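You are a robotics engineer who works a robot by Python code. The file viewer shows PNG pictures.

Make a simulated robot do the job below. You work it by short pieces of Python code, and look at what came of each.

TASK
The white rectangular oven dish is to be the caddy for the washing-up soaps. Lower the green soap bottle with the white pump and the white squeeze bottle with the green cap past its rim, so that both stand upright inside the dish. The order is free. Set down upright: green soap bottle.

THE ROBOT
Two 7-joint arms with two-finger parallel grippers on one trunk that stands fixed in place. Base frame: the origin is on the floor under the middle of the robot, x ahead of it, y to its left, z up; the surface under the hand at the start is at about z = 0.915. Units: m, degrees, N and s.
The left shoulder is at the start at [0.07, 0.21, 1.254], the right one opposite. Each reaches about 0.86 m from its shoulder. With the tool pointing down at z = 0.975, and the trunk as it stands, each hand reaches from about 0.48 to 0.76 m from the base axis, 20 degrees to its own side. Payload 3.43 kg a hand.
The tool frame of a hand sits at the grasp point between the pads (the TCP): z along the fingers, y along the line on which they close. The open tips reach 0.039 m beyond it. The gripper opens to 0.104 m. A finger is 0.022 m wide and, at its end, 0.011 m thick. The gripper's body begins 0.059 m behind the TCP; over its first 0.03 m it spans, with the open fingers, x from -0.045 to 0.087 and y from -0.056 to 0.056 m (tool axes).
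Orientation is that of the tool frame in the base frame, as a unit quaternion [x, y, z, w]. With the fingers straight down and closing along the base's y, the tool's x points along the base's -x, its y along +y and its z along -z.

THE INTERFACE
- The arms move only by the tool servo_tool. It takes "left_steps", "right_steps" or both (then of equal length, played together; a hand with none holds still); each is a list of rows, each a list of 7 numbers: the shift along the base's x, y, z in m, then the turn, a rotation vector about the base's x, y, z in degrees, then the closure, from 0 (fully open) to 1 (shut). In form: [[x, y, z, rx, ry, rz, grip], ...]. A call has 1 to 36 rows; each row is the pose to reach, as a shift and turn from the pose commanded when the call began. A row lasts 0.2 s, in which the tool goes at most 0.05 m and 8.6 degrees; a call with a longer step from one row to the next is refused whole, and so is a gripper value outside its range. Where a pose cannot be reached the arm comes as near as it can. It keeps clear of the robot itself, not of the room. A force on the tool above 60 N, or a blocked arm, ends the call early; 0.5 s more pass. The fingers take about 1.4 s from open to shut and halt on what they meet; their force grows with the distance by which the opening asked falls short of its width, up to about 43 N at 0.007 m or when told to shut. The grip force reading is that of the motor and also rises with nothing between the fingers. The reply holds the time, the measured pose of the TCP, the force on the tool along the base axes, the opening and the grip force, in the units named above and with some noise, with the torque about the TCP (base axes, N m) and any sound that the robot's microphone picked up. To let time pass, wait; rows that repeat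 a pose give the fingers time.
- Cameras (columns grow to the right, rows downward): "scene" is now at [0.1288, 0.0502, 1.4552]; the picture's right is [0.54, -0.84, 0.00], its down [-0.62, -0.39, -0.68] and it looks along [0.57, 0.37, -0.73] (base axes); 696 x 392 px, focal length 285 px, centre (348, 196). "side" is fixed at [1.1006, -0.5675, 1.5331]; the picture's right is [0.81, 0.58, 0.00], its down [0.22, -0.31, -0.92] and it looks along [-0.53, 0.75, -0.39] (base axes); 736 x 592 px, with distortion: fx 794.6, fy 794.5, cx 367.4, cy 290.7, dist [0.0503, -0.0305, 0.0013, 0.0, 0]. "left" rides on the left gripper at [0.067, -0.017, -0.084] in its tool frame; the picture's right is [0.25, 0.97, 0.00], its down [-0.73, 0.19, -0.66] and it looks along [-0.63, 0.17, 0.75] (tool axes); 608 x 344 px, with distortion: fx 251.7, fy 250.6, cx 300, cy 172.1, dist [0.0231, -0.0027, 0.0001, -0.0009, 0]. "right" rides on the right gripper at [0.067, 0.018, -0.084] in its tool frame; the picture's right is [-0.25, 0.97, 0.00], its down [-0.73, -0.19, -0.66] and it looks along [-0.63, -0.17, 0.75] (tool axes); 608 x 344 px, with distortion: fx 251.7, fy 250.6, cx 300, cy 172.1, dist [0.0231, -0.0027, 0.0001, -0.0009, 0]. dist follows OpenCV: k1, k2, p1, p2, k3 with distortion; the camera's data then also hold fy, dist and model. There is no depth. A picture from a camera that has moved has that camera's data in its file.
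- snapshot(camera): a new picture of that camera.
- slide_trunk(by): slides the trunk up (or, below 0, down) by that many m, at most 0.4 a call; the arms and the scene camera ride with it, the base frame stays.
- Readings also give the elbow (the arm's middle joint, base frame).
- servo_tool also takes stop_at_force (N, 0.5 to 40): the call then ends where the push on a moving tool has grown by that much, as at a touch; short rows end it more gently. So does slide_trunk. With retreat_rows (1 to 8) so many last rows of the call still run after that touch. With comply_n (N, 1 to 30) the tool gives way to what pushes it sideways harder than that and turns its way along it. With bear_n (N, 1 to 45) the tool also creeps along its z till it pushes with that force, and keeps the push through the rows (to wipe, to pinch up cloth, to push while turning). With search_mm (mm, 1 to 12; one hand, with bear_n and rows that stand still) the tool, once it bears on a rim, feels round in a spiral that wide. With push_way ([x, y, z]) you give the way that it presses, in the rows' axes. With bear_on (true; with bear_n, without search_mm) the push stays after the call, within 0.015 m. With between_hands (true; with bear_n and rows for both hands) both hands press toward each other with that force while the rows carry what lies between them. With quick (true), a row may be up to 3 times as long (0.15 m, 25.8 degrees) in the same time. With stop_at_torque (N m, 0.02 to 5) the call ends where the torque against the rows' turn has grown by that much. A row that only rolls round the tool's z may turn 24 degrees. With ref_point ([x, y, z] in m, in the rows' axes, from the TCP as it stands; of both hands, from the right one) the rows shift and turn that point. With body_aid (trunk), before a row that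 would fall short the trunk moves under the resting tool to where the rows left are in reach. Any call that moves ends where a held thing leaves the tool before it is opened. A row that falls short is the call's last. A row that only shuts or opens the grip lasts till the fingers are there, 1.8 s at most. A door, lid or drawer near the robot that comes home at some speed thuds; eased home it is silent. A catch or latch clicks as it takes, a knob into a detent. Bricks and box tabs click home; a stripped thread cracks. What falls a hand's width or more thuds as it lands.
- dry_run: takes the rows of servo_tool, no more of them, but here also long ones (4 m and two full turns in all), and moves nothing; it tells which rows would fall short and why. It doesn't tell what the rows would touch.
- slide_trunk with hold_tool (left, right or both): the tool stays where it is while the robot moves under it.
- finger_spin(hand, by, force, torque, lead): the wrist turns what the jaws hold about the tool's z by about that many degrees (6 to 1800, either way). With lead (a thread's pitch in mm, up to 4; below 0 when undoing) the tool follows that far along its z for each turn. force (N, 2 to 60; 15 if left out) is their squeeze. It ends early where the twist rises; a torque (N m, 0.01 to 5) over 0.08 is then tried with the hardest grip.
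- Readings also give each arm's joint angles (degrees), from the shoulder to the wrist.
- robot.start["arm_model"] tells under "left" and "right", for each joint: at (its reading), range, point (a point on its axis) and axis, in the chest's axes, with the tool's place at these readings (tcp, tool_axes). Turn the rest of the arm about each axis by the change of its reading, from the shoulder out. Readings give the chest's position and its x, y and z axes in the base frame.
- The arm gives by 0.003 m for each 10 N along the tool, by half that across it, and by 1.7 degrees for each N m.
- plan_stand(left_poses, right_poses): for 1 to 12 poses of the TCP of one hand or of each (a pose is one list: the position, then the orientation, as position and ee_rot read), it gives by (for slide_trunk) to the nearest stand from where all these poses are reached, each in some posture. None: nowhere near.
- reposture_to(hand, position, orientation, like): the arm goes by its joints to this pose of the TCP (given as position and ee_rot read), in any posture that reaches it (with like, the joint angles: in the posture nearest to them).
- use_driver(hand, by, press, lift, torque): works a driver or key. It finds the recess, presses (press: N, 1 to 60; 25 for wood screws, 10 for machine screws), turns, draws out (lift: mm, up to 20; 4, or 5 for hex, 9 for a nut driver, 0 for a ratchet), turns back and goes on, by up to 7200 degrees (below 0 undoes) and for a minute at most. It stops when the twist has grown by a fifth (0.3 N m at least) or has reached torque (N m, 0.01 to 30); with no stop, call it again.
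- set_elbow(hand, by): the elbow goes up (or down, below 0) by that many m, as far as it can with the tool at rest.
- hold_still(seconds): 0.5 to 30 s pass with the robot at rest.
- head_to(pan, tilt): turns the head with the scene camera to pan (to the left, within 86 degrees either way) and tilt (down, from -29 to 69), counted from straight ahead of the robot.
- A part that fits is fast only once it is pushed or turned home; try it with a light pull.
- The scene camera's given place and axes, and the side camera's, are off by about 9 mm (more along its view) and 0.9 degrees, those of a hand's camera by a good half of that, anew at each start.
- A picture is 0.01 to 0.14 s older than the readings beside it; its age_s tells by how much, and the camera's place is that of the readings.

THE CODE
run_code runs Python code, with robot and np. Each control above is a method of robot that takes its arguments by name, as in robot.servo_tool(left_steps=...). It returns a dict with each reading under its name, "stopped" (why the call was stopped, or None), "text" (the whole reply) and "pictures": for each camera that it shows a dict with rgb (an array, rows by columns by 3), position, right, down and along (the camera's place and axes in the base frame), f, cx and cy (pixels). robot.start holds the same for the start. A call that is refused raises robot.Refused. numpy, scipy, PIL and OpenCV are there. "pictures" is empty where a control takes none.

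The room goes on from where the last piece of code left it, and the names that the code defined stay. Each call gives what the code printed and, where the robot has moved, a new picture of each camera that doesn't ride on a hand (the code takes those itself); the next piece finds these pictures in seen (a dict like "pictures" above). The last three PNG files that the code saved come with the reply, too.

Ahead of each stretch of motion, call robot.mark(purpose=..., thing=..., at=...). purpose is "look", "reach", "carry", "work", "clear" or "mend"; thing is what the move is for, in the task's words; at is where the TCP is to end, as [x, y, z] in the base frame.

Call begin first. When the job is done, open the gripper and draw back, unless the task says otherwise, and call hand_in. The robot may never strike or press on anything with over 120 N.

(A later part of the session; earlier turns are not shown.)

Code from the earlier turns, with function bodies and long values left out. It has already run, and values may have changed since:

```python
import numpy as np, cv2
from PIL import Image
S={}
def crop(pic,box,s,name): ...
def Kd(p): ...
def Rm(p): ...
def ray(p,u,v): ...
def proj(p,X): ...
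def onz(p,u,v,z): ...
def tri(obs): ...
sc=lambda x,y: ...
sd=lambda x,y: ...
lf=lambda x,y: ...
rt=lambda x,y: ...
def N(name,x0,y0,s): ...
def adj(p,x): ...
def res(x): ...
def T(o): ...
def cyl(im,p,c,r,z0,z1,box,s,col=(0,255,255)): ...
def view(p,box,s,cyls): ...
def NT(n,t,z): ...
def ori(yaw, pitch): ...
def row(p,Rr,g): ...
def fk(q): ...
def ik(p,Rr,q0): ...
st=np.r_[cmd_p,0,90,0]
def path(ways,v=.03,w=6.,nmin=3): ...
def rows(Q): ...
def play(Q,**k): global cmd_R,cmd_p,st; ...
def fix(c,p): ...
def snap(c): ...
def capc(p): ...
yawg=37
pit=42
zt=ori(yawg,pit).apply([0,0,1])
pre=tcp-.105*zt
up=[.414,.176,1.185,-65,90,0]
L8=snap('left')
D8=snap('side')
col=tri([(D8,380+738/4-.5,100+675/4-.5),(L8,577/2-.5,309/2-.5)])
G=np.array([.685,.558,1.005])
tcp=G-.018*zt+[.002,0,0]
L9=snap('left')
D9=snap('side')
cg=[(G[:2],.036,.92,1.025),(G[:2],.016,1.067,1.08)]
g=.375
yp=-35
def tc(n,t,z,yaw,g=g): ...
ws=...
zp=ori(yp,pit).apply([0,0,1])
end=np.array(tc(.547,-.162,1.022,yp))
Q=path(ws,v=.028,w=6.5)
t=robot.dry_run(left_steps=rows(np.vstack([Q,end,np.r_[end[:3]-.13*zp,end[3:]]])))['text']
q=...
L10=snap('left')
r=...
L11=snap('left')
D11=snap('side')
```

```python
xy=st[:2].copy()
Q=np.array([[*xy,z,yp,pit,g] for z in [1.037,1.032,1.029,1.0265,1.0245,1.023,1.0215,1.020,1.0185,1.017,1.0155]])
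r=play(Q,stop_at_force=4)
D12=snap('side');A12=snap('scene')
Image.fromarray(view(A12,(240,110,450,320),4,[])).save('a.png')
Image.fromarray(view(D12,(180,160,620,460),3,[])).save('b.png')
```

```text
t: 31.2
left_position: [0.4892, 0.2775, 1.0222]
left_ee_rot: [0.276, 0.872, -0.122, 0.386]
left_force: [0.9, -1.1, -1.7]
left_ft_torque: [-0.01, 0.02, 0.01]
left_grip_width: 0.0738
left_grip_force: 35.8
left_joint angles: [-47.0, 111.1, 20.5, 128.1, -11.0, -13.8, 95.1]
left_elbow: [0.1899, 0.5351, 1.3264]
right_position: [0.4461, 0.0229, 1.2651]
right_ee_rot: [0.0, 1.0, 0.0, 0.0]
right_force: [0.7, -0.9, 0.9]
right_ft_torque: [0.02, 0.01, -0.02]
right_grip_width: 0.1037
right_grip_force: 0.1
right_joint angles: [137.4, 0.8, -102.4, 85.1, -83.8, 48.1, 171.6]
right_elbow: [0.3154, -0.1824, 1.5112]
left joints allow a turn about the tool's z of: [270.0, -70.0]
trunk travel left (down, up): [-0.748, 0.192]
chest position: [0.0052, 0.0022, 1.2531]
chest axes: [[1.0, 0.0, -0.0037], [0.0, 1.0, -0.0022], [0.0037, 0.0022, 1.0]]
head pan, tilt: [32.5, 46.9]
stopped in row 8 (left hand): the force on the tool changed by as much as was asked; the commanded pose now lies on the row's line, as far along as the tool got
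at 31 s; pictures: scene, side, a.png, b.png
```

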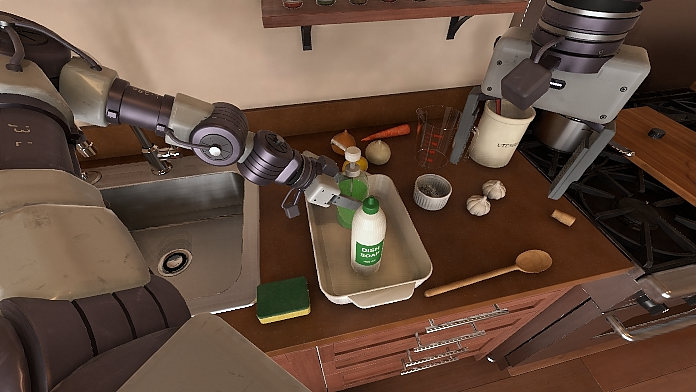

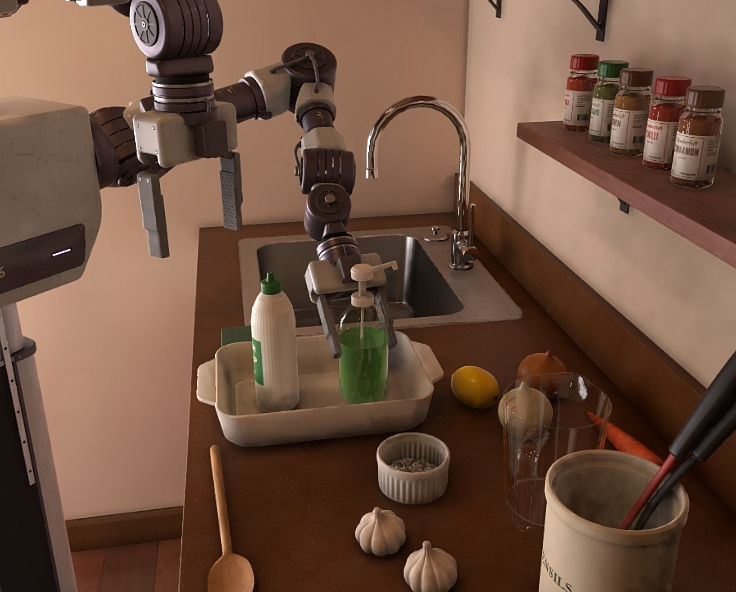

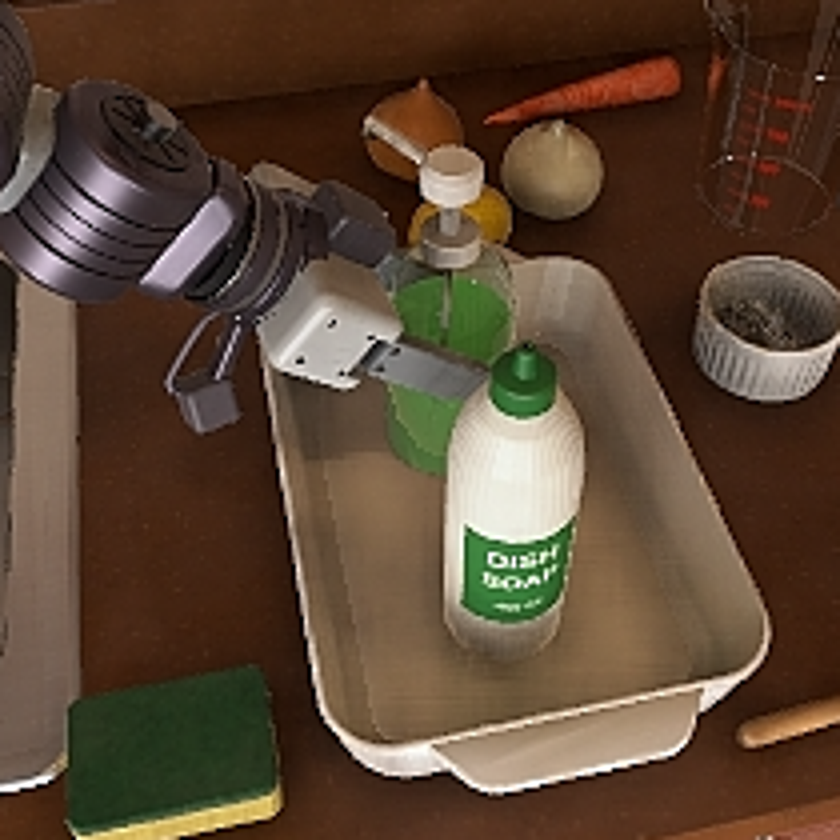

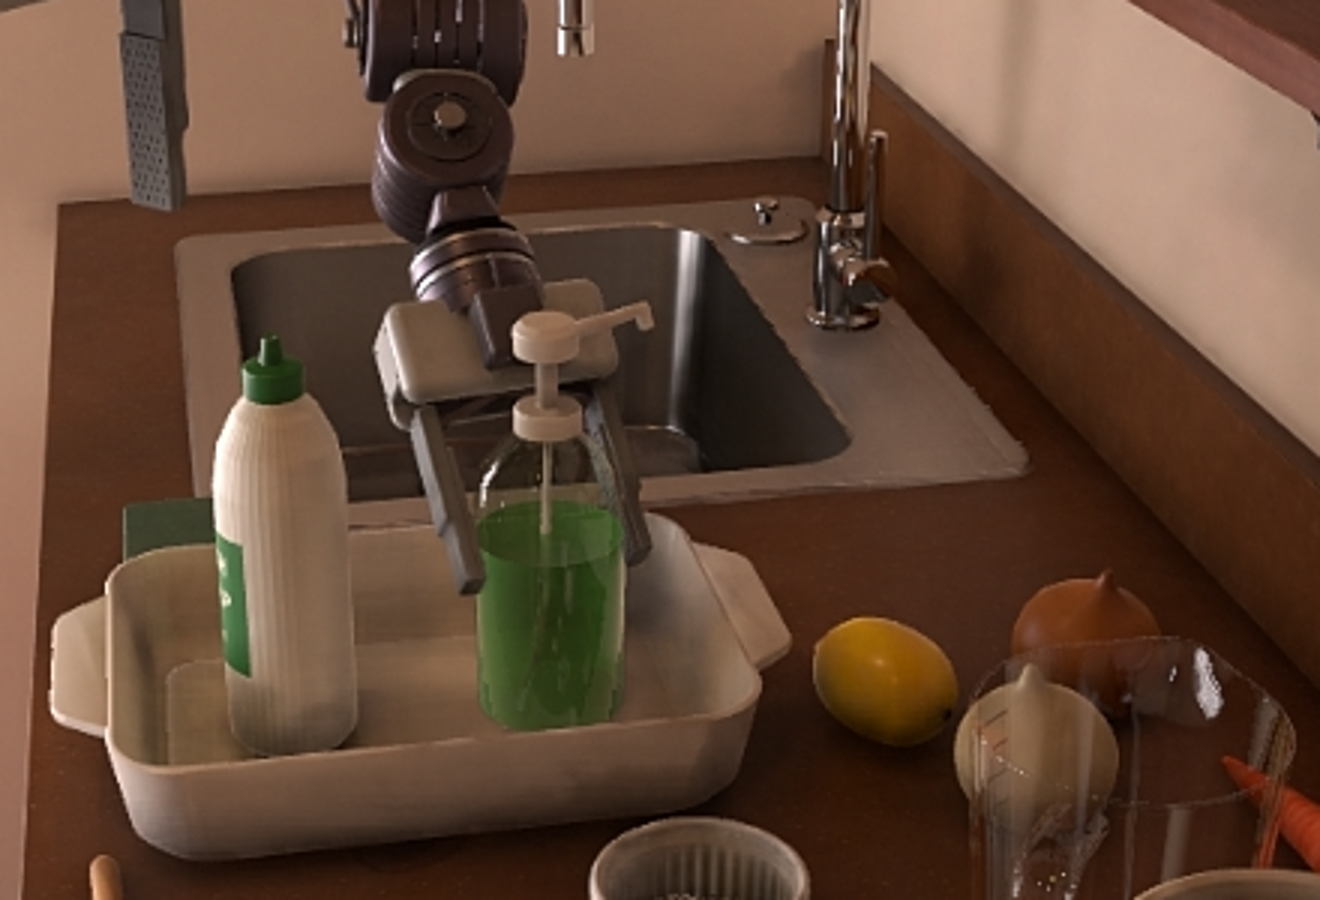

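```python
p0=st[:3].copy();st[5]=0
ws=[[*(p0-.05*zp),yp,pit,0],[*(p0-.10*zp),yp,pit+1,0],[.39,.355,1.15,yp,58,0]]
Q=np.vstack([np.r_[p0,yp,pit,0],path(ws,v=.025)])
t=robot.dry_run(left_steps=rows(Q))['text'];print(t);print(Q.round(3))
if t.startswith('every row'):
    robot.mark(purpose='clear',thing='green soap bottle with the white pump',at=[.39,.355,1.15])
    r=play(Q)
D13=snap('side');A13=snap('scene');L13=snap('left')
cc=[((.413,.177),.031,.924,1.057),((.413,.177),.0135,1.104,1.115),((.501,.269),.037,.924,1.032),((.501,.269),.016,1.115,1.13)]
Image.fromarray(view(A13,(240,110,450,320),4,cc)).save('a.png')
Image.fromarray(view(D13,(180,160,620,460),3,cc)).save('b.png')
Image.fromarray(np.clip(np.abs(D13['rgb'].astype(int)-S['side']['rgb'])*3,0,255).astype(np.uint8)).save('c.png')
```

```text
every row is in reach
[[  0.489   0.278   1.022 -35.     42.      0.   ]
 [  0.482   0.282   1.03  -35.     42.      0.   ]
 [  0.469   0.292   1.044 -35.     42.      0.   ]
 [  0.454   0.302   1.061 -35.     42.03    0.   ]
 [  0.439   0.313   1.077 -35.     42.459   0.   ]
 [  0.425   0.323   1.094 -35.     43.336   0.   ]
 [  0.412   0.334   1.112 -35.     46.285   0.   ]
 [  0.4     0.344   1.13  -35.     51.404   0.   ]
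 [  0.393   0.351   1.143 -35.     55.68    0.   ]
 [  0.39    0.355   1.15  -35.     58.      0.   ]]
t: 34.1
left_position: [0.3916, 0.3552, 1.1507]
left_ee_rot: [0.287, 0.918, -0.083, 0.26]
left_force: [-0.7, 0.1, 0.2]
left_ft_torque: [-0.01, 0.03, -0.04]
left_grip_width: 0.1041
left_grip_force: 0.1
left_joint angles: [-4.3, 94.6, 35.2, 134.1, -76.8, 17.2, 108.6]
left_elbow: [0.0998, 0.5611, 1.2961]
right_position: [0.4457, 0.0229, 1.2652]
right_ee_rot: [0.0, 1.0, 0.0, 0.0]
right_force: [0.1, -0.3, 0.9]
right_ft_torque: [-0.03, 0.03, 0.01]
right_grip_width: 0.1037
right_grip_force: 0.0
right_joint angles: [137.4, 0.8, -102.5, 85.0, -83.8, 48.1, 171.4]
right_elbow: [0.3159, -0.1859, 1.5099]
left joints allow a turn about the tool's z of: [280.0, -60.0]
trunk travel left (down, up): [-0.748, 0.192]
chest position: [0.0026, 0.0035, 1.2534]
chest axes: [[1.0, 0.0, -0.0027], [0.0, 1.0, -0.0022], [0.0027, 0.0022, 1.0]]
head pan, tilt: [32.5, 46.9]
at 34 s; pictures: scene, side, a.png, b.png, c.png
```

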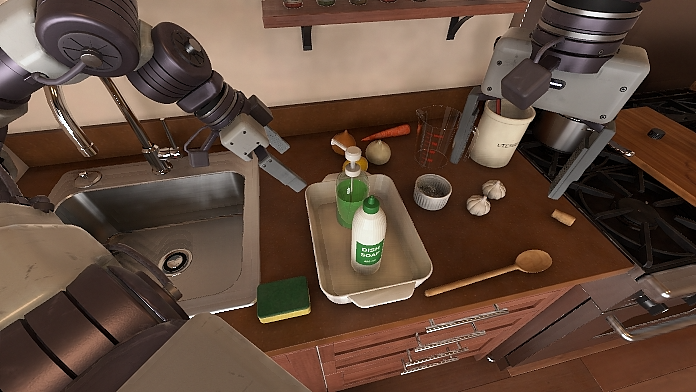

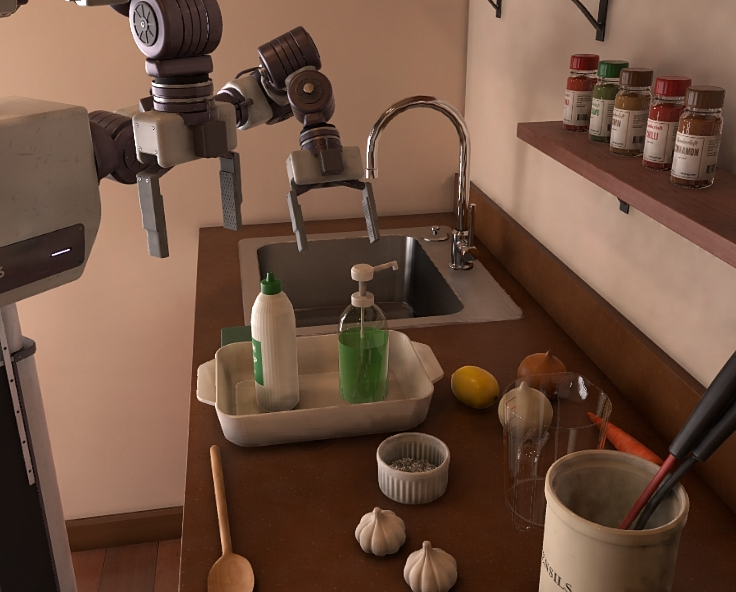

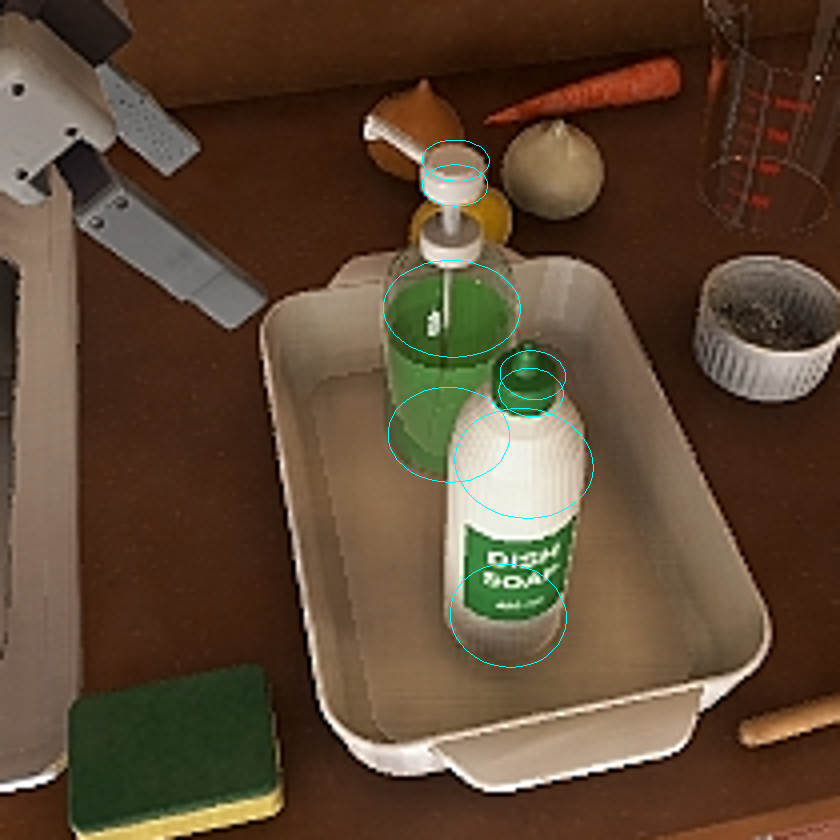

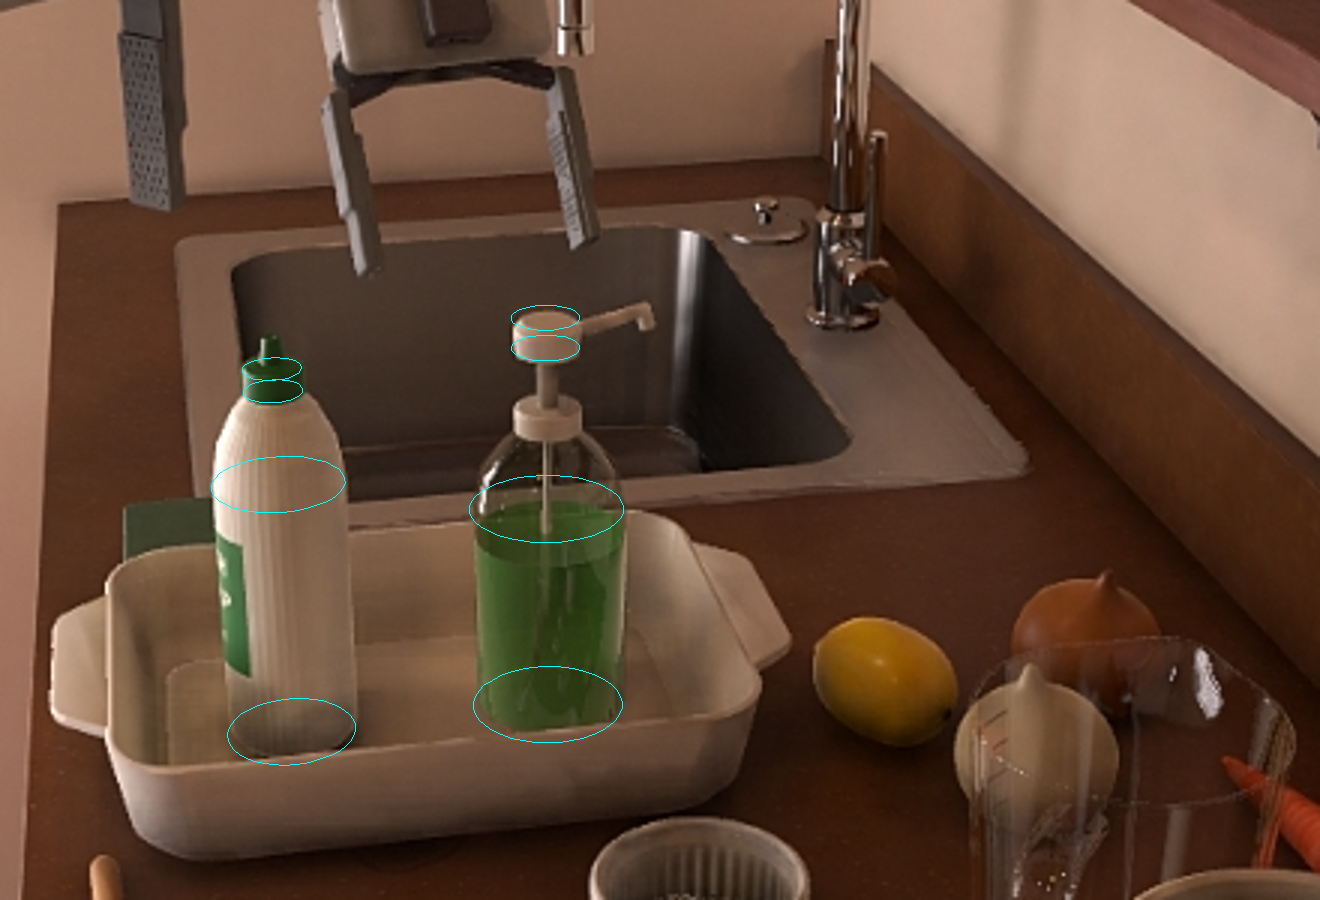

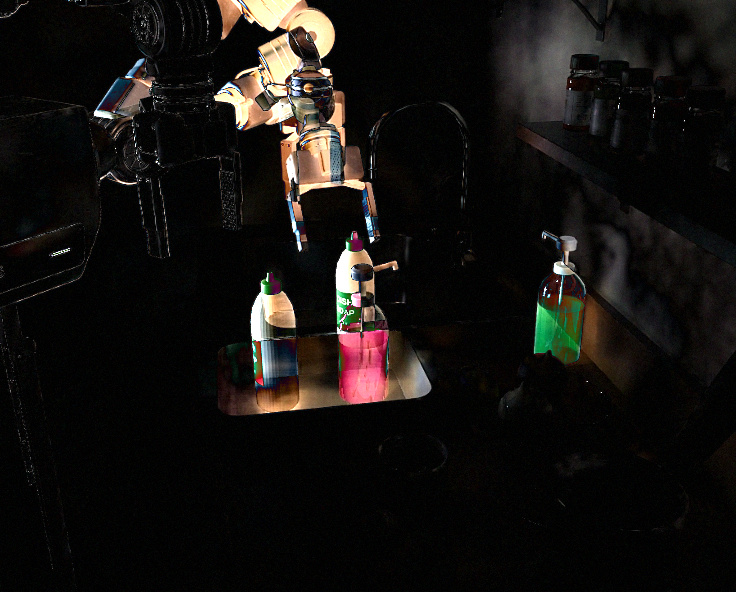

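Request:
hand_in()

```text
Handed in.
```

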